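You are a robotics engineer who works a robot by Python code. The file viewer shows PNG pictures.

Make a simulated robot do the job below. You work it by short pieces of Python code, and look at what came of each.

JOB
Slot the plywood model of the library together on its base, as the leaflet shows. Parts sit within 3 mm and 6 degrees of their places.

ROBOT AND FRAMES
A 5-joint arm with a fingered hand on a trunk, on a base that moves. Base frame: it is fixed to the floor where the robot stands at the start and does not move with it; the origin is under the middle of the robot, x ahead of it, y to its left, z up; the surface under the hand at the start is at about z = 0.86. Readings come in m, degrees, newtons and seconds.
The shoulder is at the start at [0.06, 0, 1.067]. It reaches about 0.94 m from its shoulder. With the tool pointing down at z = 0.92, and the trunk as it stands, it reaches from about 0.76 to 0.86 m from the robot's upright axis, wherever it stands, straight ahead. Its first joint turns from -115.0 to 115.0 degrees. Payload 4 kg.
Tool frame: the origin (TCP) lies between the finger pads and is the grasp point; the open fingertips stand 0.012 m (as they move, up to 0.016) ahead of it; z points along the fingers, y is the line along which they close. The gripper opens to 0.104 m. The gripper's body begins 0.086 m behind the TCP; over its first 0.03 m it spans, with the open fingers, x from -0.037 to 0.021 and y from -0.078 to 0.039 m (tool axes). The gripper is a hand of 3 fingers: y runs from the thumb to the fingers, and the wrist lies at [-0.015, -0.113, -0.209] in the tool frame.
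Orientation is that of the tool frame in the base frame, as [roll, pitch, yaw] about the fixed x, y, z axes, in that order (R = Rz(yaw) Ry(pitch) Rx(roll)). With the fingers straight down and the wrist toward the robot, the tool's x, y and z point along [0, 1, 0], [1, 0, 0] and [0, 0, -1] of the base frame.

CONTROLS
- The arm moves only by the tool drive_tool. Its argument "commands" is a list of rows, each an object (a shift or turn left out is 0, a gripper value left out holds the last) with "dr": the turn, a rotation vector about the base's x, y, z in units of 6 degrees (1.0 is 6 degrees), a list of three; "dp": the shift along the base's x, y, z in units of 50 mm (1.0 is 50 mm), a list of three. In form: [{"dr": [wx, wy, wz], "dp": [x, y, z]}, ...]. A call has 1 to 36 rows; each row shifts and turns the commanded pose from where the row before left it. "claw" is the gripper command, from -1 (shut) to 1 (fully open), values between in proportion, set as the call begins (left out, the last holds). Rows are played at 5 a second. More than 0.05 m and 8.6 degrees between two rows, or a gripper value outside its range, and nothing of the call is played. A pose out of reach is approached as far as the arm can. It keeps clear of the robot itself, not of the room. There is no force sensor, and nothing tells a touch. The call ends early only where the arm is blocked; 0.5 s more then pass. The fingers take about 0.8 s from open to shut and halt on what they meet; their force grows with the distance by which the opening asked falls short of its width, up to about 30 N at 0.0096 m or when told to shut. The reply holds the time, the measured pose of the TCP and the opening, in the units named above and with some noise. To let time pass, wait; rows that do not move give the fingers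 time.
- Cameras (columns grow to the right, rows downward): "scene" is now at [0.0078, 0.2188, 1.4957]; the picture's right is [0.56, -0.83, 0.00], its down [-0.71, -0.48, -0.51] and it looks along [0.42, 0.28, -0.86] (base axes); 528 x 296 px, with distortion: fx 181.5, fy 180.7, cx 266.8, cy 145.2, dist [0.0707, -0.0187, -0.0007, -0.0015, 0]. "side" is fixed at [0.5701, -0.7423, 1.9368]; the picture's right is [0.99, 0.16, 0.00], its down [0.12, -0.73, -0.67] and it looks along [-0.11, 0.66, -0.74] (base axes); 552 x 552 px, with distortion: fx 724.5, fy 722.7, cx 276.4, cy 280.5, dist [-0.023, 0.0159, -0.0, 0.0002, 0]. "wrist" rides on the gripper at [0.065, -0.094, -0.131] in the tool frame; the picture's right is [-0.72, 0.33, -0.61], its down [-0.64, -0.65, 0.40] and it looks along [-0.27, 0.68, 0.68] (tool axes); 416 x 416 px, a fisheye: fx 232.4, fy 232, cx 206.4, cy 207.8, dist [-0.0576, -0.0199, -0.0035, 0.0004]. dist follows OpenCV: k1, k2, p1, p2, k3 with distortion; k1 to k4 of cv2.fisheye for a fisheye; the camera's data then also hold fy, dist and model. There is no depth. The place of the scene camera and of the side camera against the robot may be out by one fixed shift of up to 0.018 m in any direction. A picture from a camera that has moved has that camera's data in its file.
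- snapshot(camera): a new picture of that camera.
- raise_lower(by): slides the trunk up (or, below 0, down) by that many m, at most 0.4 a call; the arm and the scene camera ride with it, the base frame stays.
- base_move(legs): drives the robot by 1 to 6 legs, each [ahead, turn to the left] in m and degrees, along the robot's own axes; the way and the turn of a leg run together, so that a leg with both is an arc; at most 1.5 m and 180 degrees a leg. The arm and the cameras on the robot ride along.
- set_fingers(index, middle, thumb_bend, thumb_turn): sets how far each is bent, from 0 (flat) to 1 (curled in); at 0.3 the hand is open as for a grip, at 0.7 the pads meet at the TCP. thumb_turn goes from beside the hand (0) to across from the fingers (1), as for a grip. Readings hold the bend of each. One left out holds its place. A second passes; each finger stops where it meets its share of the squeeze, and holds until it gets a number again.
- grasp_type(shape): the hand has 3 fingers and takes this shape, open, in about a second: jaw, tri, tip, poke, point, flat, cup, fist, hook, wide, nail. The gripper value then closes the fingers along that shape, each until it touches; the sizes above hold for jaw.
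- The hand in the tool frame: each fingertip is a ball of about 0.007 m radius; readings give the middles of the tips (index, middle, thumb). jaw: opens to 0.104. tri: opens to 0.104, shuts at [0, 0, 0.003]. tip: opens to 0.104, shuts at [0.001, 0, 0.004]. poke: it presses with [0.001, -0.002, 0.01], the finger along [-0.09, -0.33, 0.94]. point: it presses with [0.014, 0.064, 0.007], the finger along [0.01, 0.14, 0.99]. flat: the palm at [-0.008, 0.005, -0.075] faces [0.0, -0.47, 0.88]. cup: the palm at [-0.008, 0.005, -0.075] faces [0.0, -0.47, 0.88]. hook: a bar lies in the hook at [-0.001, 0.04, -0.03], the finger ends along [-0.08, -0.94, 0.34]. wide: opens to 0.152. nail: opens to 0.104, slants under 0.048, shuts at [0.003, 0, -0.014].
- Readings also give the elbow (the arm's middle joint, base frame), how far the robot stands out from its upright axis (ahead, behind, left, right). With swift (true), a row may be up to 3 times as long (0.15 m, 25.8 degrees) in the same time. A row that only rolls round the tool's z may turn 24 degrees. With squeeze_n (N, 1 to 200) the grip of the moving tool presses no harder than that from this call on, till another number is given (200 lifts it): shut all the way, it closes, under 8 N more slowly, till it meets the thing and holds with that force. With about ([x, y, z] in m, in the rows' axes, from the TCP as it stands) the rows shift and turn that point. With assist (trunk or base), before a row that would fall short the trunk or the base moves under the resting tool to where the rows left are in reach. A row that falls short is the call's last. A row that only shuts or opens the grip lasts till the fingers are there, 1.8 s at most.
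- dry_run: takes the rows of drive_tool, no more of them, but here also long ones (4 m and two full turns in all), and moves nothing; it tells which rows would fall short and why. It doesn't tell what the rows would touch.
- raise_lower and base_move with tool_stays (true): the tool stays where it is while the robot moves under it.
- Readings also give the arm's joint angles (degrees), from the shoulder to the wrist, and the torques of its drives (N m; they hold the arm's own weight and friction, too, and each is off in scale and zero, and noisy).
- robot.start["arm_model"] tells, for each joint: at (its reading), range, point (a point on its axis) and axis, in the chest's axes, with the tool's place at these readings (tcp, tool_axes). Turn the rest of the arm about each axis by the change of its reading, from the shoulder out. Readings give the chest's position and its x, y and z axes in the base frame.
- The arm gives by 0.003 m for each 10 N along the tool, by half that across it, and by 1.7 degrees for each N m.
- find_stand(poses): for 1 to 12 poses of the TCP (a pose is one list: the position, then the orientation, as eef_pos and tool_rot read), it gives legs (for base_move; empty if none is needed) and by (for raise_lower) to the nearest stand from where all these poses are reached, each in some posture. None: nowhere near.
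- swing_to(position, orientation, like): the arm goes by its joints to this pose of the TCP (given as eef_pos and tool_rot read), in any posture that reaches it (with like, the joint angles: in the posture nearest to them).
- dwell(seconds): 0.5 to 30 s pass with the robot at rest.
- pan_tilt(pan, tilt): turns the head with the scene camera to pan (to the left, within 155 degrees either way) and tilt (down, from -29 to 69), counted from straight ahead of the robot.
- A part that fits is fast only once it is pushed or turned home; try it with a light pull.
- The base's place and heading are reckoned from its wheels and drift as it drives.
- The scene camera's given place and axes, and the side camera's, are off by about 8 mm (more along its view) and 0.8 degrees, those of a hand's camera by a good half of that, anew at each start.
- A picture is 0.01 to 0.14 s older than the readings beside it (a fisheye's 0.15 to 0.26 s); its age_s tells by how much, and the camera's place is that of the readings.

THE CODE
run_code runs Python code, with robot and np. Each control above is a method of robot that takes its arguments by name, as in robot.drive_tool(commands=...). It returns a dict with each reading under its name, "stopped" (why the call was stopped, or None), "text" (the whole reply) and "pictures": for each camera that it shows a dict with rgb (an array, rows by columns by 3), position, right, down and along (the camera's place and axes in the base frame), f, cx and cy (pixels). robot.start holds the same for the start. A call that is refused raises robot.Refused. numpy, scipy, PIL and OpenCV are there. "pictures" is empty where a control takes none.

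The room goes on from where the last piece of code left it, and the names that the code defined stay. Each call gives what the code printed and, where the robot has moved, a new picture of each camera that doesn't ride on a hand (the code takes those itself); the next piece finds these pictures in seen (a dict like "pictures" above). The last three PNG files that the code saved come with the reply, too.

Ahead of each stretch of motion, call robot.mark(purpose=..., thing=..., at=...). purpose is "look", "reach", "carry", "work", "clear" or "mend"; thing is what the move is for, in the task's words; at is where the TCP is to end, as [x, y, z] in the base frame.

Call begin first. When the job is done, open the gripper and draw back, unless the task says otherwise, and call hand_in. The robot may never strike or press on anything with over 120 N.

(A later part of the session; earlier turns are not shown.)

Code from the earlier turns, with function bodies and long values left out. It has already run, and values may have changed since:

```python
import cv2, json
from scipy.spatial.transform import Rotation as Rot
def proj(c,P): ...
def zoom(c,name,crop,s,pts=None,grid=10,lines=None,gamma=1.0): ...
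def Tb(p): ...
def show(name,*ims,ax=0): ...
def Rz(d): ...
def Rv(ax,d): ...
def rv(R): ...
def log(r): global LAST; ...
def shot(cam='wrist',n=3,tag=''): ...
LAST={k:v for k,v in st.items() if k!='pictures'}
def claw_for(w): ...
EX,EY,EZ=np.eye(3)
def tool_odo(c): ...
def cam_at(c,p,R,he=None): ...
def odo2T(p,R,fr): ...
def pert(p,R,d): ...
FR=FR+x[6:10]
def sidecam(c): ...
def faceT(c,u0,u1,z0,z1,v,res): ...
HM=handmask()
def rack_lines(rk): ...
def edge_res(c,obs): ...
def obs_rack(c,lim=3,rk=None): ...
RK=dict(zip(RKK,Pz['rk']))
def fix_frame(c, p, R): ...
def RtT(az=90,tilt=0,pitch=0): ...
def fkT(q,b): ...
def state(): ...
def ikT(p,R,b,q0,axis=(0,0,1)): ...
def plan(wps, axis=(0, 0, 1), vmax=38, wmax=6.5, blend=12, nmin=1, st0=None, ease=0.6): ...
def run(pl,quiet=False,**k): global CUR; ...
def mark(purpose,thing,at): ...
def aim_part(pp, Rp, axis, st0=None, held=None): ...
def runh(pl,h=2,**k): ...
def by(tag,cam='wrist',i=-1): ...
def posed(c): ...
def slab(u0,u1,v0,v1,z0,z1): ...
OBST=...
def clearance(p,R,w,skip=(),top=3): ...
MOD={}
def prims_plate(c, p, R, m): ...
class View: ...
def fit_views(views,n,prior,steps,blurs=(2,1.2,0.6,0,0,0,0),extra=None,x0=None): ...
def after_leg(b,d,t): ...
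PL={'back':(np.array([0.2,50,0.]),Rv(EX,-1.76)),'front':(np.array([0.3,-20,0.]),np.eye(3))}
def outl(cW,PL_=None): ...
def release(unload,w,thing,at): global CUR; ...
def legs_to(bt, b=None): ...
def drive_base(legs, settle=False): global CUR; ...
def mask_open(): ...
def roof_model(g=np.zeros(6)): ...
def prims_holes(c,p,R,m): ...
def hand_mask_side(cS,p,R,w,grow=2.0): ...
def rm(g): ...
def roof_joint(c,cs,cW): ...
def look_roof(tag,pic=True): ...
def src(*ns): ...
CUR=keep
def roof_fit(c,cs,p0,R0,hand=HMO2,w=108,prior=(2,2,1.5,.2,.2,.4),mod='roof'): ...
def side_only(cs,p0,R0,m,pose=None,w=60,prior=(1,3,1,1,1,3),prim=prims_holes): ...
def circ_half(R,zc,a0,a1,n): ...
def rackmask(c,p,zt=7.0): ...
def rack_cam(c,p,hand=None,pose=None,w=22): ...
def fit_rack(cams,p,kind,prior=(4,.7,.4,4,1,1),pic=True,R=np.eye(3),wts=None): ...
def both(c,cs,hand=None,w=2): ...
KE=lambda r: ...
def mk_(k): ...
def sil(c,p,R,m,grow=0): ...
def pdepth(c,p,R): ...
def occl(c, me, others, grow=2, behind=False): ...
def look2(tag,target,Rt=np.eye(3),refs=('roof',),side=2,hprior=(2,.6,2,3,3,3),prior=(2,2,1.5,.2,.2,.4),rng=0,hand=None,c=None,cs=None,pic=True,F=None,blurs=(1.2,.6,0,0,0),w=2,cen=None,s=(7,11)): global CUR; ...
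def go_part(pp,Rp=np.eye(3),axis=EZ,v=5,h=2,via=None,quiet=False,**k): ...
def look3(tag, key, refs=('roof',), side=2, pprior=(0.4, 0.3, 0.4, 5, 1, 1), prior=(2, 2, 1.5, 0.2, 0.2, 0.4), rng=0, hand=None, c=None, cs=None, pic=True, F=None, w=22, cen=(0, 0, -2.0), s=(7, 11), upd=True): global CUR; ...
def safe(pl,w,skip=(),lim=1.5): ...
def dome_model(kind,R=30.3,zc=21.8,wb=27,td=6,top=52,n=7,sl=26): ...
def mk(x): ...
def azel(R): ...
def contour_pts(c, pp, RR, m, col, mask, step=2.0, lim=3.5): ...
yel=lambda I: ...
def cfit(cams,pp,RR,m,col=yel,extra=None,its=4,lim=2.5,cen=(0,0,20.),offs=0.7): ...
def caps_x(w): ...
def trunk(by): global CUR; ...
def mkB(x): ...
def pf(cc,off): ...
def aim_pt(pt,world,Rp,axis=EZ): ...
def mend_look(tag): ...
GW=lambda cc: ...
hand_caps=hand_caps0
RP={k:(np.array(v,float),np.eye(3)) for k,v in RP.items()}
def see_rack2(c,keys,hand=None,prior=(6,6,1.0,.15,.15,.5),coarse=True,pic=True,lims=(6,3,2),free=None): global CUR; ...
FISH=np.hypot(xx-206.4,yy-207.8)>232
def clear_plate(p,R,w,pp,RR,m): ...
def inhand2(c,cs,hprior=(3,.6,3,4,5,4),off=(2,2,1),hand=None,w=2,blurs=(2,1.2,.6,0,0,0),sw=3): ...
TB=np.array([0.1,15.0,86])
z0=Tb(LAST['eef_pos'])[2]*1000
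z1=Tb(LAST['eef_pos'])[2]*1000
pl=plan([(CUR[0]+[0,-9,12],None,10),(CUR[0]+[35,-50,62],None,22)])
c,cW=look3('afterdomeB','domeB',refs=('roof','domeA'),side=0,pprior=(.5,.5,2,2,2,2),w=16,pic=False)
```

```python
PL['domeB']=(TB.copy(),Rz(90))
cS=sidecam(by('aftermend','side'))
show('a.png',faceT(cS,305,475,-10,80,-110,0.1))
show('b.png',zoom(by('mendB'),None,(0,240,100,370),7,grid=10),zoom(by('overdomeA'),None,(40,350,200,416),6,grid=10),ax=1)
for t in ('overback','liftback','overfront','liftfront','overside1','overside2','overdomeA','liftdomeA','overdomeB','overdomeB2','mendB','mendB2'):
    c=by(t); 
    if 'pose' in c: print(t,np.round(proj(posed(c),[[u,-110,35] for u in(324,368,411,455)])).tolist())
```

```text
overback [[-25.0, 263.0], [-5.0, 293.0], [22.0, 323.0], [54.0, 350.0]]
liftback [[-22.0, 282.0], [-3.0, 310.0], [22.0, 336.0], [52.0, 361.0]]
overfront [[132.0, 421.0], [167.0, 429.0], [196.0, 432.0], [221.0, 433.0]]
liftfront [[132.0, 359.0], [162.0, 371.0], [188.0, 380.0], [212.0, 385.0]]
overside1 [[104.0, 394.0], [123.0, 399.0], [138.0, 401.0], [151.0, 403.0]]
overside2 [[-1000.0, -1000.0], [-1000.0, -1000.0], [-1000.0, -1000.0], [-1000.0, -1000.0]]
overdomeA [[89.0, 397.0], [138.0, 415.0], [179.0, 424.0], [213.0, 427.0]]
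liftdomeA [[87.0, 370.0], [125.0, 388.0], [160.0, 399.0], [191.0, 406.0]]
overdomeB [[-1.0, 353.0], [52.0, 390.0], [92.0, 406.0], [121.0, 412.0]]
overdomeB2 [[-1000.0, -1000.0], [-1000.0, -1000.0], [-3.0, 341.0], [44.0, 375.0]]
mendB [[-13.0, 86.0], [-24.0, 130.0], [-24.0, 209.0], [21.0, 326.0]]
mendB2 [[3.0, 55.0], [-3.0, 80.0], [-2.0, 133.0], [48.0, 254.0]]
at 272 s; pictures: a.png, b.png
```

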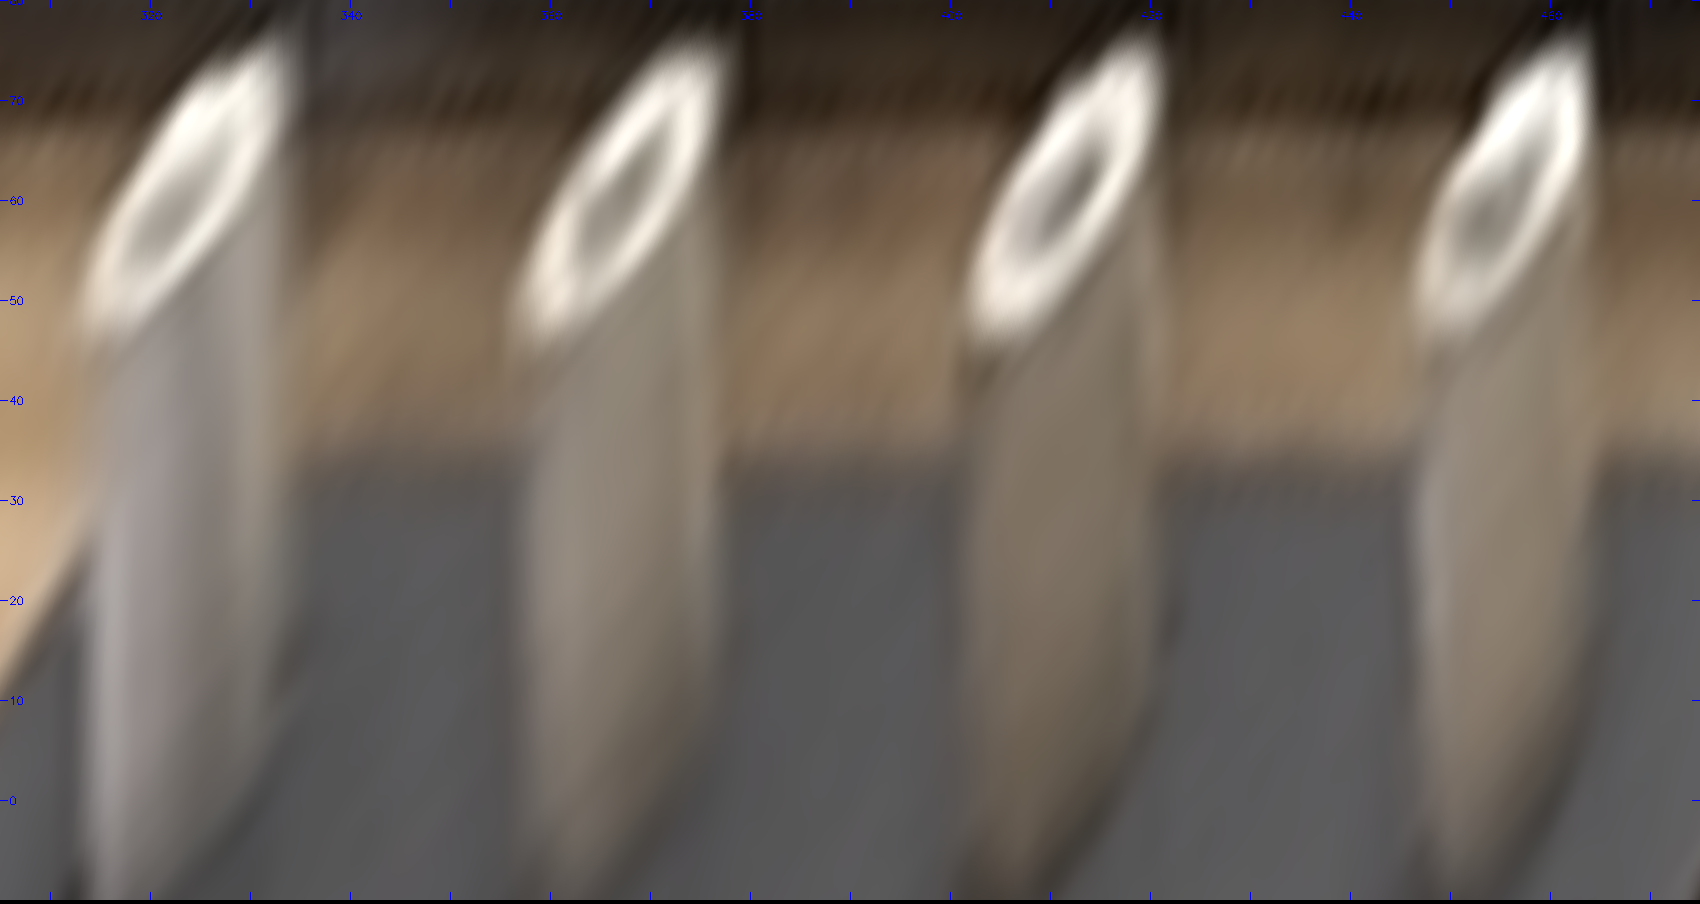

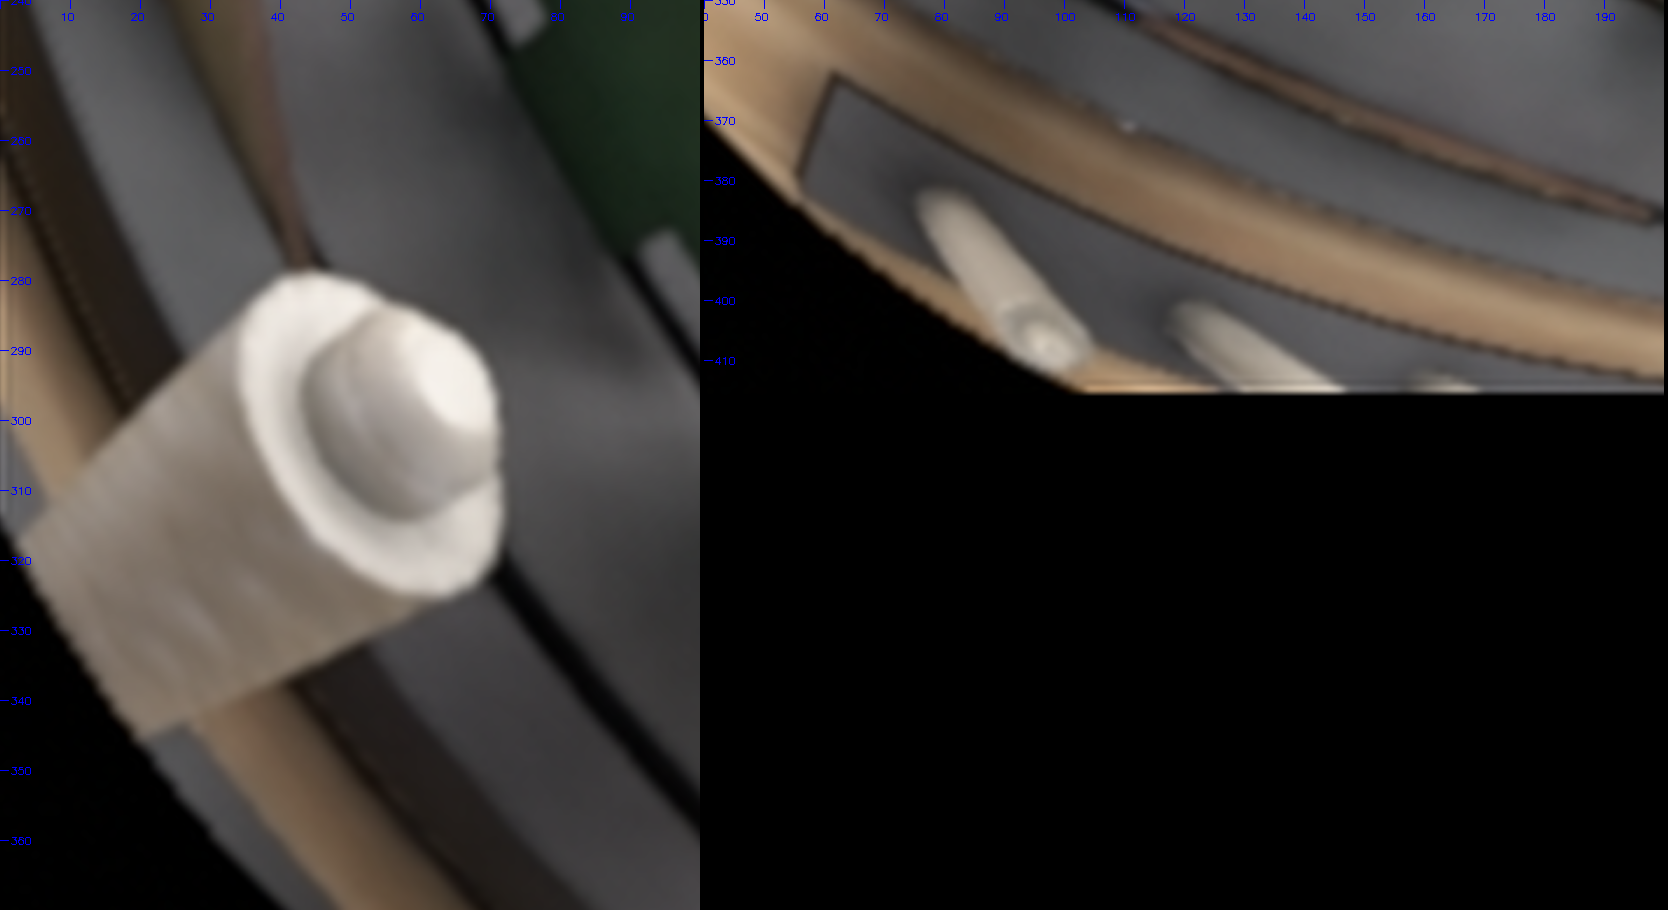

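```python
ANG=np.linspace(0,2*np.pi,24,endpoint=False)
def prims_col(c,p,R,m):
    ring=lambda r,z:proj(c,p+np.c_[r*np.cos(ANG),r*np.sin(ANG),np.full(len(ANG),z)]@R.T)
    def hull(a,b):
        X=np.vstack([a,b]); 
        if (X<-900).any(): return X
        return cv2.convexHull(X.astype(np.float32)).reshape(-1,2).astype(float)
    out=[]; prof=m['prof']; up=(np.asarray(c['position'])-p)@R[:,2]
    for (r0,z0),(r1,z1) in zip(prof[:-1],prof[1:]):
        if z1<=z0: continue
        zs=np.linspace(z0,z1,int(np.ceil((z1-z0)/14))+1); rs=np.linspace(r0,r1,len(zs))
        if z1<=0.01: out+=[(1,hull(ring(rs[i],zs[i]),ring(rs[i+1],zs[i+1]))) for i in range(len(zs)-1)]
    if up>0: out.append((3,ring(m['r'],0)))
    for (r0,z0),(r1,z1) in zip(prof[:-1],prof[1:]):
        if z1>z0 and z1>0.01: out.append((2,hull(ring(r0,z0),ring(r1,z1))))
    if up>prof[-1][1]: out.append((4,ring(*prof[-1])))
    return [o for o in out if (o[1]>-900).all()] or out
def col_model(r=5.5,L=58,rp=3.2,hp=4.5,ch=1.2,cb=0):
    prof=([(r-cb,-L),(r,-L+cb*1.5)] if cb else [(r,-L)])+[(r,0),(rp,0),(rp,hp-ch*1.4),(rp-ch,hp)]
    return dict(prof=prof,r=r,L=L,t=2*r,poly=[(-r,-L),(r,-L),(r,hp),(-r,hp)],primf=prims_col)
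PRI=np.array([[190,180,170],[240,235,228],[245,240,232],[200,200,200]],float)
C0=np.array([[u,-110,60] for u in(324,367.5,411.5,455)],float)
use={0:['liftfront','liftdomeA','overdomeA','overside1'],1:['liftfront','liftdomeA','overdomeB'],2:['liftfront','liftdomeA','liftback','overback'],3:['mendB','liftfront','liftback','overback','overdomeB2']}
def mkc(x): return col_model(5.5+x[0],57.5+x[4],3.2+x[1],4.5+x[2],1.2+x[3])
def cpos(x,i): return C0[i]+[x[5+2*i],x[6+2*i],x[4]]
vs=[]
for i in range(4):
    for cc,w in [(posed(by(t)),0.5) for t in use[i]]+[(sidecam(by('leaf','side')),3)]:
        v=View(cc,lambda c,x,i=i:prims_col(c,cpos(x,i),np.eye(3),mkc(x)),FISH if cc['model']=='fisheye' else None,w); v.pri=PRI; v.i=i; vs.append(v)
x,sd,dx=fit_views(vs,13,[1,1,2,.5,3]+[3]*8,[.2]*13,blurs=(2,1.5,1,.5,0,0,0)); print(np.round(x,2),np.round(sd,2)); CP=np.array([cpos(x,i) for i in range(4)]); print(CP)
def ov(cc,p,R,m,s,gamma=.8):
    pr=m['primf'](cc,p,R,m); uv=np.vstack([u for l,u in pr]); crop=tuple(np.r_[np.floor(uv.min(0))-6,np.ceil(uv.max(0))+6].astype(int))
    return zoom(cc,None,crop,s/max(crop[2]-crop[0],crop[3]-crop[1]),grid=0,gamma=gamma,lines=[np.vstack([u,u[:1]]) for l,u in pr])
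show('a.png',*[np.hstack([cv2.resize(ov(v.c,CP[i],np.eye(3),mkc(x),300),(290,290)) for v in vs if v.i==i]) for i in range(4)])
```

```text
[ 0.31  0.44 -1.07  0.64  1.53 -0.17 -0.25  0.09 -0.29  0.07 -0.43 -0.22
  0.05] [0.01 0.02 0.07 0.05 0.05 0.05 0.05 0.05 0.05 0.04 0.05 0.02 0.04]
[[ 323.82552978 -110.25141741   61.5261321 ]
 [ 367.59145344 -110.28515537   61.5261321 ]
 [ 411.5668704  -110.43374752   61.5261321 ]
 [ 454.77662518 -109.95094944   61.5261321 ]]
at 272 s; pictures: a.png
```

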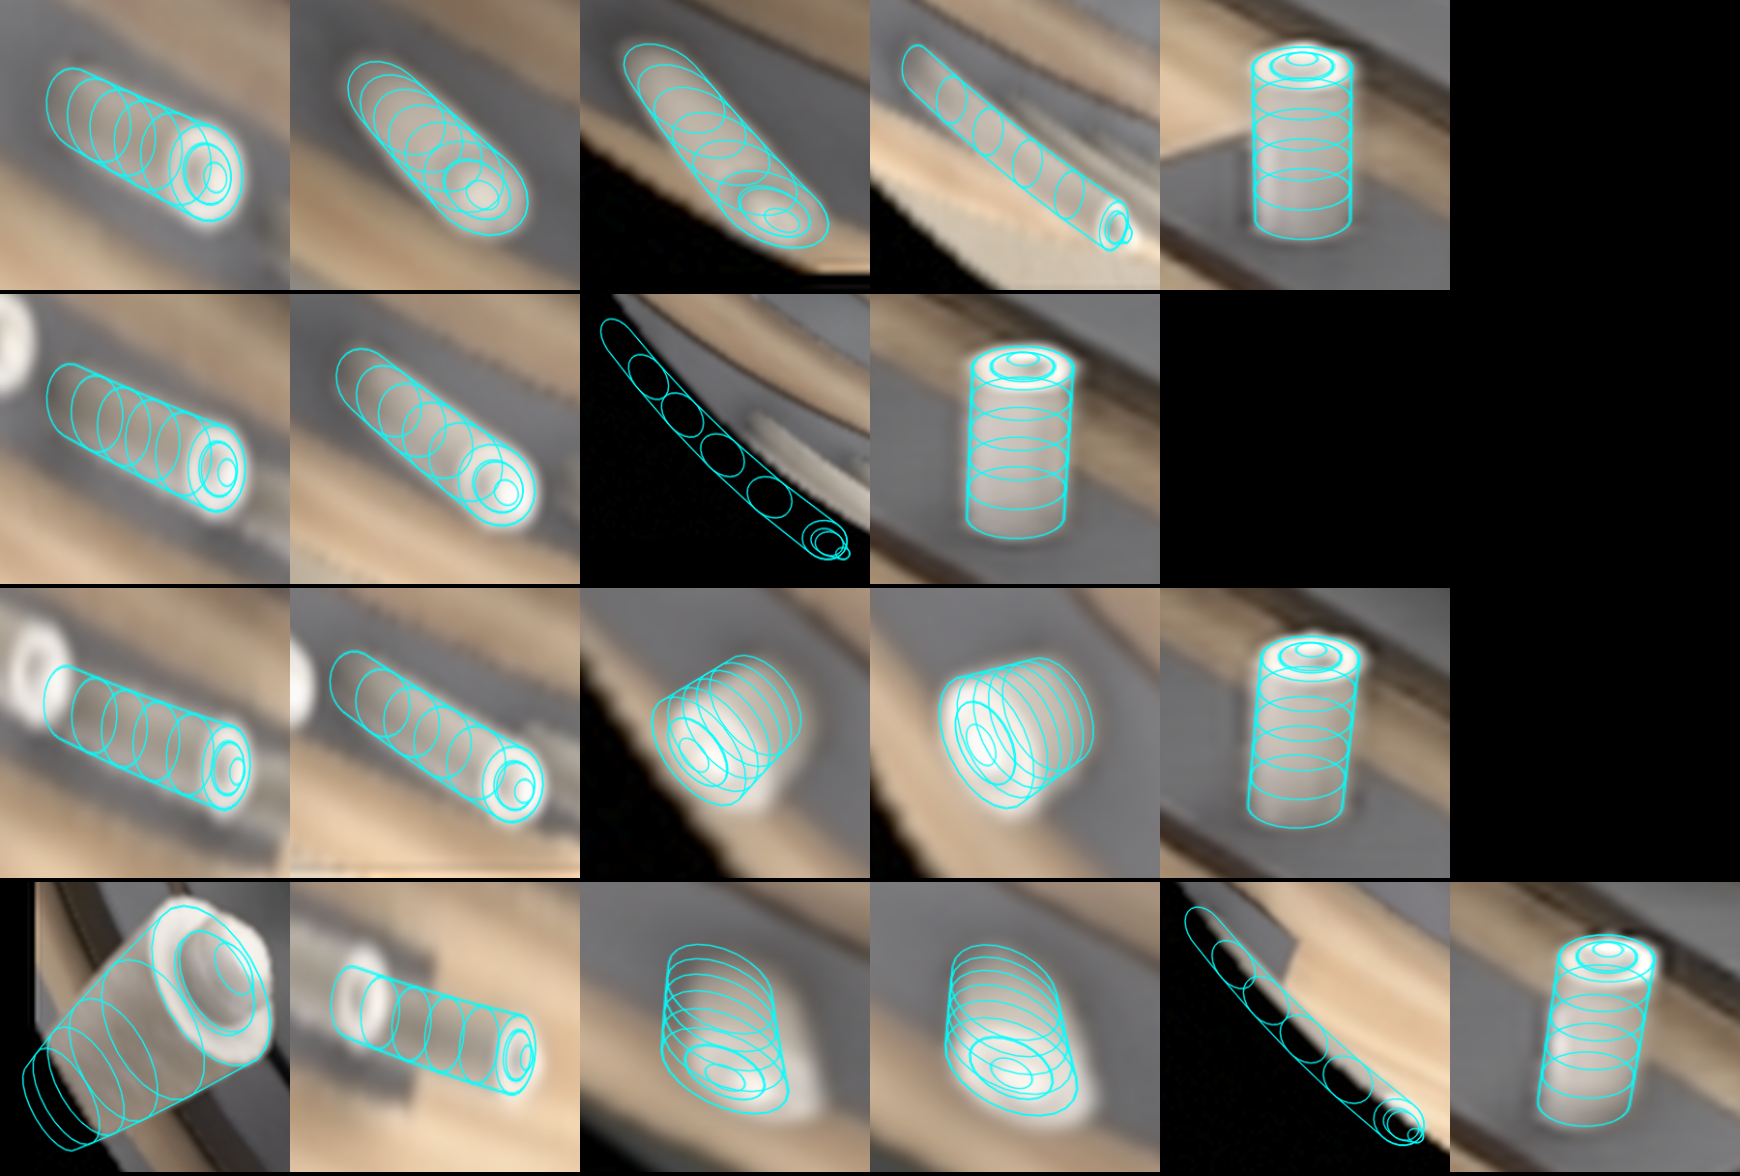

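```python
MOD['col']=col_model(5.5,69,3.2,5.5,1.2,0.7)
def caps_pts(C,n=9):
    P=np.vstack([np.array(a,float)+np.linspace(0,1,n)[:,None]*(np.array(b,float)-a) for a,b,r in C]); return P,np.repeat([r for a,b,r in C],n)
def gap_boxes(P,r,keys):
    return min((float((np.linalg.norm(np.maximum(0,np.maximum(OBST[k][0]-P,P-OBST[k][1])),axis=1)-r).min()),k) for k in keys)
def gap_col(P,r,c,zs=61.):
    d=np.linalg.norm(P[:,:2]-c[:2],axis=1); a=np.hypot(np.maximum(d-5.5,0),np.maximum(P[:,2]-zs,0)); b=np.hypot(np.maximum(d-3.2,0),np.maximum(P[:,2]-zs-5.5,0)); return float((np.minimum(a,b)-r).min())
def Rgrip(psi,th,pit): return Rz(psi-90)@Rv(EX,pit+1e-9)@Rv(EY,-th+1e-9)@RtT()
print(azel(Rgrip(180,39,0)),azel(Rgrip(90,0,10)))
def col_grip(th):
    # point of the column's axis in the tool frame, and the opening
    xo=8.5*np.cos(np.radians(th)); yo=np.sqrt(12.5**2-xo**2); w=12.5+yo-14.3; return np.array([-2,(12.5-yo)/2-0.5,4.5]),w
HOLES=[np.array([u,-55.]) for u in(-42,-16,16,42)]
out=[]
for th in range(-60,61,10):
  gp,w=col_grip(th); P0,r0=caps_pts(hand_caps(w+4))
  for psi in range(-20,211,10):
    for pit in(-15,-5,5,15):
        R=Rgrip(psi,th,pit); az=azel(R)[0]%360
        if not 30<az<153: continue
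        for d in(6,12):
            P=(P0-gp)@R.T+[0,-55,61-d]; g0=gap_boxes(P,r0,['roof','front'])[0]
            gl=gap_col(P,r0,np.array([-26,-55])); gr=gap_col(P,r0,np.array([26,-55]))
            out.append((round(min(g0,max(gl,gr)),1),th,psi,pit,d,round(az),round(g0,1),round(gl,1),round(gr,1)))
out.sort(reverse=True)
for t in range(-60,61,10): print([o for o in out if o[1]==t][:3])
```

```text
(np.float64(140.13053545843619), np.float64(38.36774371633698)) (np.float64(90.00000000109209), np.float64(43.005180114157945))
[(3.7, -60, 40, -15, 12, 95, 9.0, 3.7, -7.8), (3.7, -60, 40, -15, 6, 95, 5.1, 3.7, -7.8), (3.4, -60, 40, 15, 12, 85, 5.7, 3.4, -7.6)]
[(3.1, -50, 40, 15, 12, 81, 3.4, 3.1, -7.8), (2.5, -50, 40, 5, 12, 84, 2.5, 3.0, -7.8), (2.5, -50, 40, -15, 12, 94, 2.5, 3.4, -7.8)]
[(1.2, -40, 30, -15, 12, 81, 3.2, 1.2, -8.5), (1.2, -40, 30, -15, 6, 81, 1.4, 1.2, -8.5), (1.0, -40, 40, 15, 12, 75, 1.0, 2.9, -8.5)]
[(0.7, -30, 30, 15, 12, 58, 1.9, 0.7, -8.5), (0.4, -30, 30, 15, 6, 58, 0.4, 0.7, -7.8), (0.4, -30, 30, 5, 12, 61, 0.4, 0.5, -8.5)]
[(-1.2, -20, 30, 15, 12, 49, -1.2, 0.1, -8.5), (-1.7, -20, 10, -15, 6, 45, 5.9, -1.7, -5.1), (-1.8, -20, 20, -5, 6, 47, -0.4, -1.8, -8.4)]
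[(-1.9, -10, 10, -15, 6, 30, -0.9, -1.9, -6.5), (-3.5, -10, 10, -15, 12, 30, -0.5, -3.5, -6.5), (-3.9, -10, 20, 5, 6, 32, -3.3, -3.9, -7.8)]
[(-8.5, 0, 150, 15, 12, 150, -8.5, -6.9, 1.6), (-8.5, 0, 150, 15, 6, 150, -8.5, -3.9, 1.7), (-8.5, 0, 150, 5, 12, 150, -8.5, -7.8, 1.2)]
[(-1.6, 10, 170, -15, 12, 150, -1.5, -7.4, -1.6), (-1.9, 10, 170, -15, 6, 150, -1.9, -7.4, -0.6), (-2.3, 10, 160, 15, 12, 150, -2.3, -8.4, -0.5)]
[(0.7, 20, 160, 15, 12, 141, 1.4, -7.8, 0.7), (0.3, 20, 160, 15, 6, 141, 0.3, -5.9, 0.7), (0.3, 20, 160, 5, 12, 138, 0.3, -8.5, 0.8)]
[(1.4, 30, 160, -15, 12, 115, 3.7, -8.5, 1.4), (1.4, 30, 160, -15, 6, 115, 3.1, -8.5, 1.4), (1.3, 30, 160, 15, 12, 132, 4.6, -7.8, 1.3)]
[(3.7, 40, 150, 15, 12, 115, 3.9, -8.5, 3.7), (3.3, 40, 150, 5, 12, 112, 3.3, -8.5, 3.4), (3.0, 40, 150, -5, 12, 107, 3.0, -8.5, 3.3)]
[(3.6, 50, 150, 15, 12, 109, 6.3, -8.5, 3.6), (3.6, 50, 150, 15, 6, 109, 3.6, -7.8, 3.6), (3.2, 50, 150, 5, 12, 106, 6.8, -8.5, 3.2)]
[(5.3, 60, 140, 5, 12, 93, 5.3, -7.2, 5.3), (5.3, 60, 140, -15, 12, 85, 8.3, -7.8, 5.3), (5.2, 60, 140, -5, 12, 89, 5.3, -7.5, 5.2)]
at 272 s; pictures: none, as the robot has not moved
```

```python
RC=Rgrip(0,-90,0); print(np.round(RC,2))
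GC=dict(kind='col',R=RC.T.copy(),p=np.array([18.,-0.5,4.5]))
bt=np.array([10,-548,4,state()[1][3]])
def col_pose(pos,b,held=GC,q0=(-90,60,130,-100,90)):
    h=dict(held); p,R,left=aim_part(pos,Rz(20),EZ,st0=(np.array(q0,float),b),held=h); return p,R,ikT(p,R,b,q0)[0]
for k in range(4): OBST.pop('col%d'%k,None)
for i,h in enumerate(HOLES):
    p,R,qq=col_pose(np.r_[h,61.],bt); P0,r0=caps_pts(hand_caps(16)); P=p+P0@R.T
    print('hole',i,np.round(qq),'psi %.0f'%np.degrees(np.arctan2(R[1,1],R[0,1])),gap_boxes(P,r0,['roof','front','sideR','sideL']),gap_boxes(P,r0,['base','table']),[round(gap_col(P,r0,HOLES[j]),1) for j in range(i)])
for i in range(4):
    p,R,qq=col_pose(CP[i],bt); P0,r0=caps_pts(hand_caps(26)); P=p+P0@R.T
    print('col',i,np.round(qq),'psi %.0f'%np.degrees(np.arctan2(R[1,1],R[0,1])),gap_boxes(P,r0,['pedi','rack','table','fence1']),[round(gap_col(P,r0,CP[j]),1) for j in range(i+1,4)])
print(state(),legs_to(bt))
```

```text
[[-0.  1. -0.]
 [-0.  0.  1.]
 [ 1.  0.  0.]]
hole 0 [ -94.   72.  126. -108.   90.] psi 45 (11.867452978671913, 'front') (8.5007284423666, 'base') []
hole 1 [ -92.   72.  127. -109.   90.] psi 43 (13.385052181960198, 'front') (8.749999998479375, 'base') [4.7]
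hole 2 [ -88.   72.  127. -109.   90.] psi 39 (13.510594635628355, 'sideR') (8.749999998479375, 'base') [33.9, 9.0]
hole 3 [ -85.   72.  127. -110.   90.] psi 36 (4.939926770307281, 'sideR') (8.95369507575137, 'base') [59.0, 33.3, 3.0]
col 0 [ -51.   72.  126. -108.   90.] psi 2 (34.8126790995296, 'table') [1.8, 40.4, 78.5]
col 1 [ -47.   71.  123. -104.   90.] psi -2 (35.0261495154898, 'table') [4.1, 42.5]
col 2 [-44.  71. 119. -99.  90.] psi -5 (35.11181262165141, 'table') [6.1]
col 3 [-41.  71. 114. -95.  90.] psi -8 (35.24297567620468, 'table') []
(array([-64.59714255,  38.9541211 ,  91.24223114,  -4.18954795,
       -45.73503415]), array([ 627.80659879, -492.34824002,   84.3723366 ,  307.16312091])) [[np.float64(-0.08678834055457353), np.float64(-80.37233660301611)], [np.float64(-0.5605509898539507), 0]]
at 272 s; pictures: none, as the robot has not moved
```

```python
bt=np.array([10,-548,4,207.]); q,b=state()
pg,Rg,qg=col_pose(CP[3],bt); print(pg,qg)
qc=ikT(pg+[-70,-30,95],Rg,bt,qg)[0]; pc,Rc=fkT(qc,b); print(qc,pc)
mark('reach','column',pg)
pl=plan([(CUR[0]+[60,-30,35],None),(pc,Rc)],blend=30,wmax=8); safe(pl,26,lim=15); print(np.round(pl['qs'][::3]))
```

```text
[ 454.6158992  -114.47578835   43.5261321 ] [-40.63355094  52.92415461 125.54970574 -88.46505862  89.99859321]
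[-43.78462867  32.06037394 144.25306146 -86.30440028  89.99880487] [292.61841778 -55.52133536 238.68925301]
clear [(59.1, 'domeB', 6), (73.7, 'domeB', 6)] left 0.00 rows 27
[[-65.  37.  94.  -5. -46.]
 [-64.  27. 106.  -7. -46.]
 [-62.  24. 113. -16. -28.]
 [-59.  21. 122. -30.  -8.]
 [-55.  21. 130. -47.  13.]
 [-52.  24. 136. -62.  34.]
 [-49.  28. 140. -75.  53.]
 [-46.  31. 142. -82.  71.]
 [-44.  32. 144. -86.  84.]]
at 272 s; pictures: none, as the robot has not moved
```

```python
run(pl,claw=claw_for(0.026))
legs=legs_to(bt); print(legs); drive_base(legs)
trunk(-0.10); print(CUR[0],state())
r=log(robot.dwell(seconds=0.5))
c=shot('wrist',6,'precol'); cs=shot('side',8,'precol')
cW=cam_at(c,*odo2T(*tool_odo(c),FR))
Lc=lambda cc,ii=range(4):[np.vstack([u,u[:1]]) for i in ii for l,u in prims_col(cc,CP[i],np.eye(3),MCH)]
MCH=col_model(5.6,59,3.2,5.5,1.2)
zoom(c,'a.png',(0,0,416,416),2.3,grid=0,lines=Lc(cW)+[proj(cW,np.linspace(A,B,40)) for A,B,_,_ in rack_lines(RK).values()]);
```

```text
aim [292.6 -55.5 238.7] left 0.00 rows 27
t 277.6 eef [291.  -57.3 238. ] [155.3, -89.7, 143.2] open 0.0272 q [-43.8, 31.7, 144.3, -85.8, 89.8] tq [0.11, -16.91, -2.43, -0.92, -0.07] base [0.4055, -0.5104, 37.8] chestz 1.1769
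[[np.float64(-0.08595129360410333), np.float64(-80.36156261810606)], [np.float64(-0.5615099499348155), 0]]
by legs [ 386.4 -183.1  238.7] by wheels [ 384.5 -188.7  237.4] heading diff -0.26
trunk -100.0
[ 385.43601384 -185.86383278  138.06694315] (array([-43.68245812,  31.59130496, 144.23468884, -85.77239285,
        89.85221661]), array([   9.49487897, -589.34790363,    3.98536967,  204.5659005 ]))
at 287 s; pictures: scene, side, a.png
```

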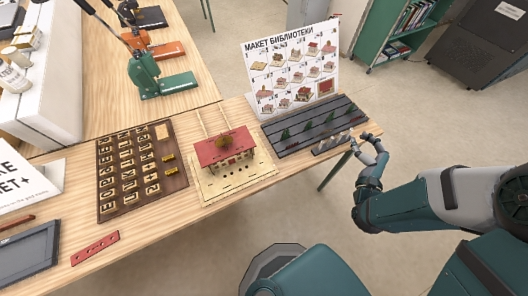

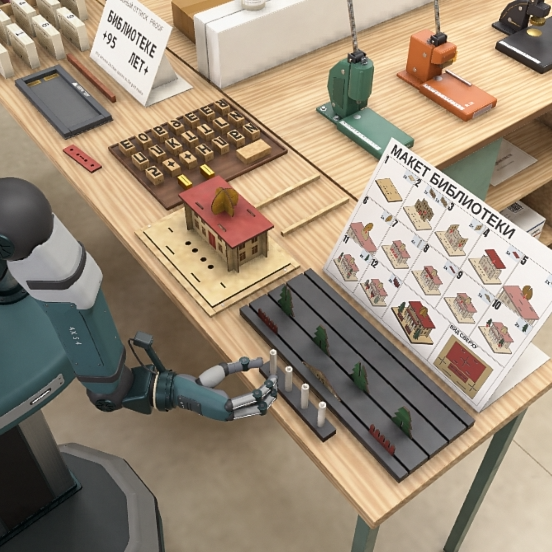

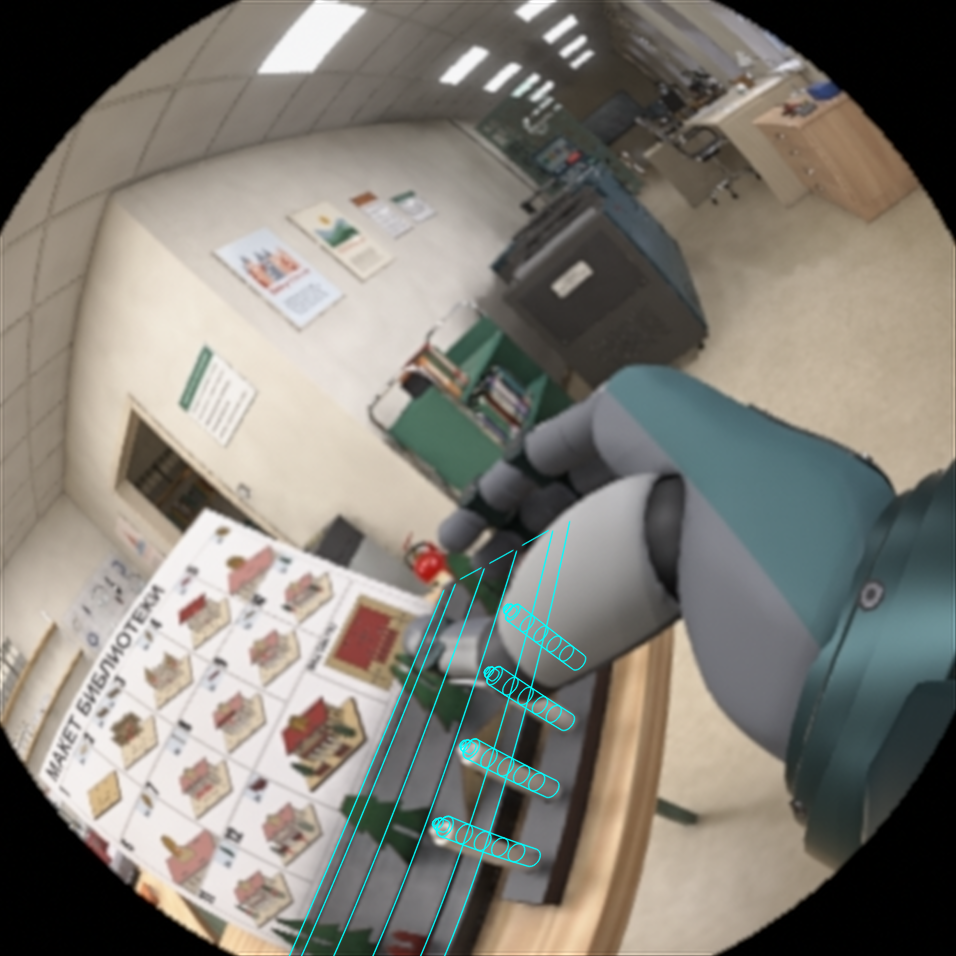

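```python
def col_views(c,wc,ii,mask,w=0.5):
    vs=[]
    for i in ii:
        cW=wc(np.zeros(20)); oth=np.zeros((416,416),bool)
        for j in ii:
            if j!=i and np.linalg.norm(CP[j]-cW['position'])<np.linalg.norm(CP[i]-cW['position']): oth|=sil(cW,CP[j],np.eye(3),MCH,2)
        v=View(cW,lambda _,x,i=i:prims_col(wc(x),CP[i],np.eye(3),MCH),mask|FISH|oth,w); v.pri=PRI; vs.append(v)
    return vs
def see_cols(c,ii,keys=(),hand=None,prior=(8,8,1.5,.2,.2,.6),blurs=(3,2.5,2,1.5,1,.5,0,0),pic=True,lines=True):
    global CUR
    hand=HM if hand is None else hand; c['mask']=hand; po,Ro=odo2T(*tool_odo(c),FR); p0,R0=po,Ro
    def wc(x): d=cam_at(c,*pert(p0,R0,x[:6])); d['up']=EZ; return d
    for k,bl in enumerate((blurs[:-3],blurs[-3:])):
        ob=obs_rack(wc(np.zeros(6)),2) if k and lines else []
        def extra(x):
            p,R=pert(p0,R0,x[:6]); f=edge_res(wc(x),ob)/0.7 if ob else np.zeros(0); return np.r_[(p-po)/prior[:3],rv(R@Ro.T)/prior[3:],f/(1+f*f)**.25]
        cW=wc(np.zeros(6)); vs=col_views(c,wc,ii,hand); cm=np.any([sil(cW,CP[j],np.eye(3),MCH,2) for j in ii],0)
        for kk in keys: vs.append(View(cW,lambda _,x,kk=kk:prims_plate(wc(x),*RP[kk],mk_(kk)),hand|rackmask(cW,RP[kk][0])|cm|FISH,0.3))
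        x,sd,dx=fit_views(vs,6,[30]*3+[5]*3,[.2,.2,.2,.05,.05,.05],blurs=bl,extra=extra); p0,R0=pert(p0,R0,x)
    c['pose']=(p0,R0); fix_frame(c,p0,R0); CUR=[p0.copy(),R0.copy()]; cW=posed(c)
    print('tool',np.round(p0,2),'corr',np.round(p0-po,2),np.round(rv(R0@Ro.T),2),'sd',np.round(sd[:3],2),[round(float(v.rms),2) for v in vs])
    if pic:
        L=Lc(cW,ii); uv=np.vstack(L); crop=tuple(np.r_[np.maximum(0,np.floor(uv.min(0))-25),np.minimum(416,np.ceil(uv.max(0))+25)].astype(int)); s=min(850/(crop[2]-crop[0]),850/(crop[3]-crop[1]))
        show('a.png',zoom(c,None,crop,s,grid=0),zoom(c,None,crop,s,grid=0,lines=L+outl(cW,{k:RP[k] for k in keys}) if keys else L),ax=1)
    return cW
cW=see_cols(c,[0,1,2],keys=['treeB1'])
RC=Rgrip(180,70,0); GP=np.array([-1.5,-0.5,4.5]); GC=dict(kind='col',R=RC.T.copy(),p=GP+RC.T@[0,0,17.])
def col_pose(pos,b,held=None,q0=(-90,50,110,-60,-75)):
    held=held or GC; p,R,left=aim_part(pos,Rz(-55),EZ,st0=(np.array(q0,float),b),held=held); return p,R,ikT(p,R,b,q0)[0]
b=state()[1]; print(b)
for i in (3,2,1,0):
    p,R,qq=col_pose(np.r_[HOLES[i],61.],b); P0,r0=caps_pts(hand_caps(16)); P=p+P0@R.T
    print('hole',i,np.round(qq),'psi %.0f'%np.degrees(np.arctan2(R[1,1],R[0,1])),gap_boxes(P,r0,['roof','front','sideR','sideL']),gap_boxes(P,r0,['base','table']),[round(gap_col(P,r0,HOLES[j]),1) for j in range(i+1,4)],np.round(p+R@[65,-94,-131]))
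for i in range(4):
    p,R,qq=col_pose(CP[i],b); P0,r0=caps_pts(hand_caps(26)); P=p+P0@R.T
    print('col',i,np.round(qq),'psi %.0f'%np.degrees(np.arctan2(R[1,1],R[0,1])),gap_boxes(P,r0,['pedi','rack','table','fence1','treeB1','treeA1','base']),[round(gap_col(P,r0,CP[j]),1) for j in range(i+1,4)],np.round(p+R@[65,-94,-131]))
```

```text
tool [ 390.14 -179.57  135.16] corr [ 5.7   5.82 -3.45] [-0.05  0.35  0.4 ] sd [0.17 0.25 0.24] [1.06, 1.12, 1.4, 0.76]
[  18.26973575 -585.45265829    4.45562531  204.31771324]
hole 3 [-93.  32. 139. -65. -78.] psi 149 (13.578591911092555, 'front') (29.152305344415755, 'base') [] [  45. -232.   28.]
hole 2 [-96.  32. 139. -65. -78.] psi 152 (14.143652242768727, 'front') (29.152305344415755, 'base') [1.7] [  27. -231.   28.]
hole 1 [-99.  32. 138. -64. -78.] psi 155 (14.859297002516708, 'front') (29.152305344415748, 'base') [6.4, 31.7] [   6. -230.   28.]
hole 0 [-102.   32.  137.  -64.  -78.] psi 158 (8.373053311380477, 'sideL') (29.152305344415748, 'base') [0.4, 31.3, 56.6] [ -12. -229.   28.]
col 0 [-62.  32. 139. -64. -78.] psi 117 (29.233628034824203, 'rack') [26.0, 67.6, 110.2] [ 234. -262.   28.]
col 1 [-58.  33. 135. -62. -78.] psi 113 (23.789178969877852, 'pedi') [27.6, 68.7] [ 267. -255.   28.]
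col 2 [-54.  34. 130. -59. -78.] psi 109 (22.365302010547243, 'pedi') [28.6] [ 301. -248.   28.]
col 3 [-50.  36. 125. -56. -78.] psi 106 (20.585487699734184, 'pedi') [] [ 336. -241.   28.]
at 287 s; pictures: a.png
```

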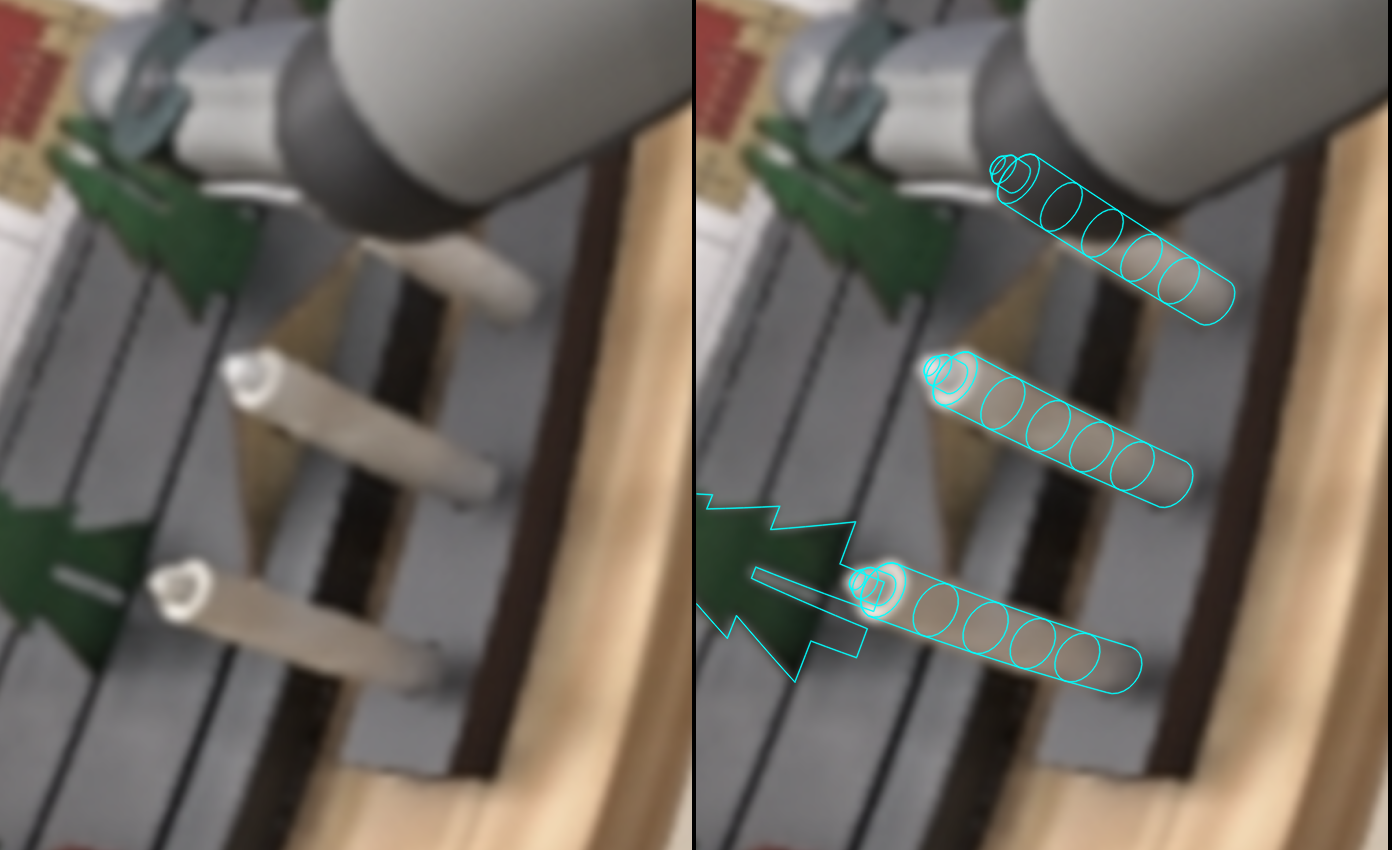

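```python
q,b=state()
for d in(-80,-120,-160,-200):
    b1=after_leg(b,d,0); s=[]
    for i in (3,2,1,0):
        P0,r0=caps_pts(hand_caps(16)); gs=[]
        for dz in(0,7,14):
            p,R,qq=col_pose(np.r_[HOLES[i],61.+dz],b1); P=p+P0@R.T; gs.append((round(gap_boxes(P,r0,['roof','front','sideR','sideL'])[0],1),round(min([gap_col(P,r0,HOLES[j]) for j in range(i+1,4)]+[99]),1)))
        s.append((round(qq[0]),np.min(gs,0).tolist()))
    print(d,s,np.round(col_pose(CP[3],b1)[2]))
for d in(-120,-160):
    b1=after_leg(b,d,0)
    for i in(3,0):
        qq=col_pose(np.r_[HOLES[i],61.],b1)[2]; p,R=fkT(qq,b)
        pl=plan([(p,R)],wmax=8); rows=[dict(dp=np.sum([r['dp'] for r in pl['rows'][k:k+2]],0).tolist(),dr=rv(Rot.from_rotvec(np.radians(6*np.array(pl['rows'][min(k+1,len(pl['rows'])-1)]['dr'])*(k+1<len(pl['rows'])))).as_matrix()@Rot.from_rotvec(np.radians(6*np.array(pl['rows'][k]['dr']))).as_matrix()).__truediv__(6).tolist()) for k in range(0,len(pl['rows']),2)]
        print(d,i,np.round(qq),robot.dry_run(commands=rows)['text'][:300])
```

```text
-80 [(-85, [2.9, 99.0]), (-87, [3.9, 3.8]), (-91, [5.2, 8.2]), (-94, [4.2, 2.3])] [-45.  41. 114. -49. -78.]
-120 [(-80, [1.3, 99.0]), (-83, [2.4, 4.9]), (-87, [3.6, 9.2]), (-89, [2.2, 3.3])] [-42.  44. 107. -45. -78.]
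-160 [(-76, [-0.6, 99.0]), (-79, [0.7, 6.0]), (-82, [2.1, 10.3]), (-85, [0.5, 4.4])] [-40.  47. 100. -41. -78.]
-200 [(-72, [-2.8, 99.0]), (-75, [-1.3, 7.0]), (-78, [0.4, 11.3]), (-81, [-1.0, 5.5])] [-38.  51.  92. -37. -78.]
-120 3 [-80.  32. 137. -63. -78.] every row is in reach
fingertips at the last pose, as now bent (base frame): [[0.401, 0.152, 0.909], [0.407, 0.152, 0.925], [0.401, 0.111, 0.915]]
-120 0 [-89.  32. 138. -64. -78.] would fall short: row 6, 7, 8, 9, 10, 11, 12, 13, 14, 15 (row 6: the arm would meet the robot's body; short by 0.025 m and 12.0 degrees; another posture of the arm reaches the last pose; with assist the robot looks for a place from which the rows are in reach)
fingertips at the last pose, as now ben
-160 3 [-76.  33. 135. -62. -78.] every row is in reach
fingertips at the last pose, as now bent (base frame): [[0.432, 0.125, 0.909], [0.438, 0.125, 0.925], [0.429, 0.084, 0.915]]
-160 0 [-85.  32. 137. -63. -78.] would fall short: row 6, 7, 8, 9, 10, 11, 12, 13, 14, 15 (row 6: the arm would meet the robot's body; short by 0.003 m and 2.0 degrees; another posture of the arm reaches the last pose; with assist the robot looks for a place from which the rows are in reach)
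fingertips at the last pose, as now bent
at 287 s; pictures: scene, side
```

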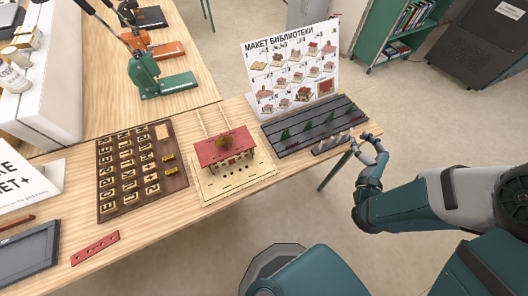

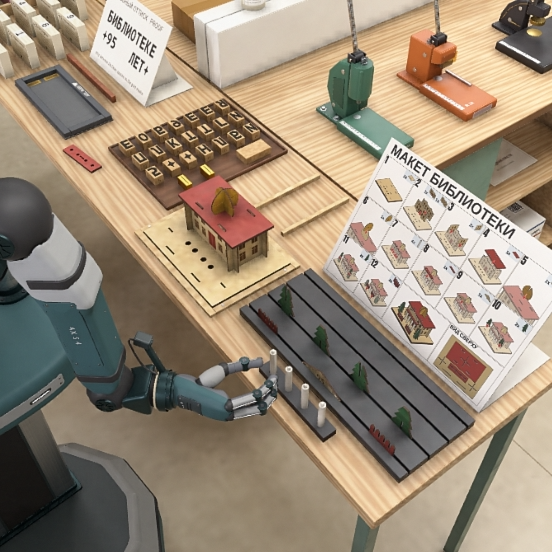

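```python
RC=Rgrip(180,68,0); GC=dict(kind='col',R=RC.T.copy(),p=GP+RC.T@[0,0,21.])
q,b=state(); b1=after_leg(b,-100,22); print(b1)
for i in (3,2,1,0):
    gs=[]
    for dz,w in((0,17),(7,12),(13,12)):
        P0,r0=caps_pts(hand_caps(w)); p,R,qq=col_pose(np.r_[HOLES[i],61.+dz],b1); P=p+P0@R.T; gs.append((round(gap_boxes(P,r0,['roof','front','sideR','sideL'])[0],1),round(min([gap_col(P,r0,HOLES[j]) for j in range(i+1,4)]+[99]),1)))
    print('hole',i,np.round(qq),'psi %.0f'%np.degrees(np.arctan2(R[1,1],R[0,1])),gs,np.round(p+R@[65,-94,-131]))
for i in range(4):
    p,R,qq=col_pose(CP[i],b1); P0,r0=caps_pts(hand_caps(26)); P=p+P0@R.T
    print('col',i,np.round(qq),'psi %.0f'%np.degrees(np.arctan2(R[1,1],R[0,1])),gap_boxes(P,r0,['pedi','rack','table','fence1','treeB1','treeA1','base']),[round(gap_col(P,r0,CP[j]),1) for j in range(i+1,4)])
st=(q,b1); print(fkT(*st)[0])
pg,Rg,qg=col_pose(CP[0],b1); tz=Rg[:,2]*[1,1,0]; tz/=np.linalg.norm(tz); pre=pg-38*tz+[0,0,14]
pl=plan([(pre+[-15,-25,75],Rg),(pre,Rg,20)],st0=st,blend=25,wmax=8); 
for k in range(4): OBST['col%d'%k]=slab(CP[k][0]-6,CP[k][0]+6,-116.5,-104,0,67)
OBST['holder']=slab(300,478,-127,-93,-14,2.5)
safe(pl,26); print(np.round(pl['qs'][::3]))
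```

```text
[ -77.52297158 -611.93844849   26.45562531  204.31771324]
hole 3 [-60.  29. 138. -60. -76.] psi 137 [(9.6, 99), (8.0, 99), (5.1, 99)] [   9. -229.   42.]
hole 2 [-63.  29. 139. -60. -76.] psi 140 [(10.9, 4.4), (10.3, 5.2), (6.4, 5.2)] [  -8. -231.   42.]
hole 1 [-66.  29. 139. -60. -76.] psi 144 [(11.6, 8.7), (12.0, 10.0), (7.7, 10.0)] [ -30. -232.   42.]
hole 0 [-69.  29. 139. -60. -76.] psi 147 [(2.3, 2.8), (3.7, 3.9), (3.7, 3.9)] [ -47. -232.   42.]
col 0 [-31.  35. 128. -55. -76.] psi 108 (22.108950867459654, 'fence1') [29.4, 71.0, 113.5]
col 1 [-27.  37. 122. -52. -76.] psi 105 (18.792749447379382, 'pedi') [30.7, 71.7]
col 2 [-24.  39. 117. -49. -76.] psi 101 (16.345317710545903, 'pedi') [31.4]
col 3 [-21.  42. 110. -45. -76.] psi 99 (14.461187720341158, 'pedi') []
[115.22236717 -96.30327893 135.15807241]
clear [(26.1, 'col0', 0), (27.5, 'col0', 6)] left 2.48 rows 32
[[-43.  31. 145. -85.  87.]
 [-42.  28. 145. -80.  75.]
 [-40.  23. 146. -73.  59.]
 [-38.  18. 145. -64.  39.]
 [-37.  13. 144. -54.  17.]
 [-36.  11. 142. -46.  -8.]
 [-35.  10. 140. -42. -32.]
 [-34.  12. 140. -43. -56.]
 [-34.  15. 140. -48. -76.]
 [-33.  23. 137. -53. -76.]
 [-33.  29. 135. -56. -76.]]
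at 287 s; pictures: none, as the robot has not moved
```

```python
mark('reach','column',pg)
drive_base([[-0.100,22]])
b=state()[1]; pg,Rg,qg=col_pose(CP[0],b); tz=Rg[:,2]*[1,1,0]; tz/=np.linalg.norm(tz); pre=pg-40*tz+[0,0,16]
pl=plan([(pre+[-15,-25,75],Rg),(pre,Rg,20)],blend=25,wmax=8); safe(pl,26,lim=15); runh(pl,2)
c=shot('wrist',6,'precol0'); cs=shot('side',8,'precol0')
cW=cam_at(c,*odo2T(*tool_odo(c),FR))
zoom(c,'a.png',(0,100,330,416),2.8,grid=0,lines=Lc(cW)+outl(cW,{k:RP[k] for k in('treeB1','treeA2')}));
```

```text
by legs [115.2 -96.3 135.2] by wheels [116.3 -97.4 138.2] heading diff -0.18
clear [(27.9, 'col0', 0), (29.7, 'col0', 6)] left 2.61 rows 32
aim [ 281.1 -123.6   56.8] left 2.61 rows 34
t 295.3 eef [ 281.8 -123.6   56.9] [-178.7, 68.1, 154.5] open 0.0272 q [-33.5, 29.9, 134.0, -56.3, -76.8] tq [-0.09, -18.15, -3.74, -0.81, 0.07] base [-0.1691, -0.0782, -21.3] chestz 1.0754
at 295 s; pictures: scene, side, a.png
```

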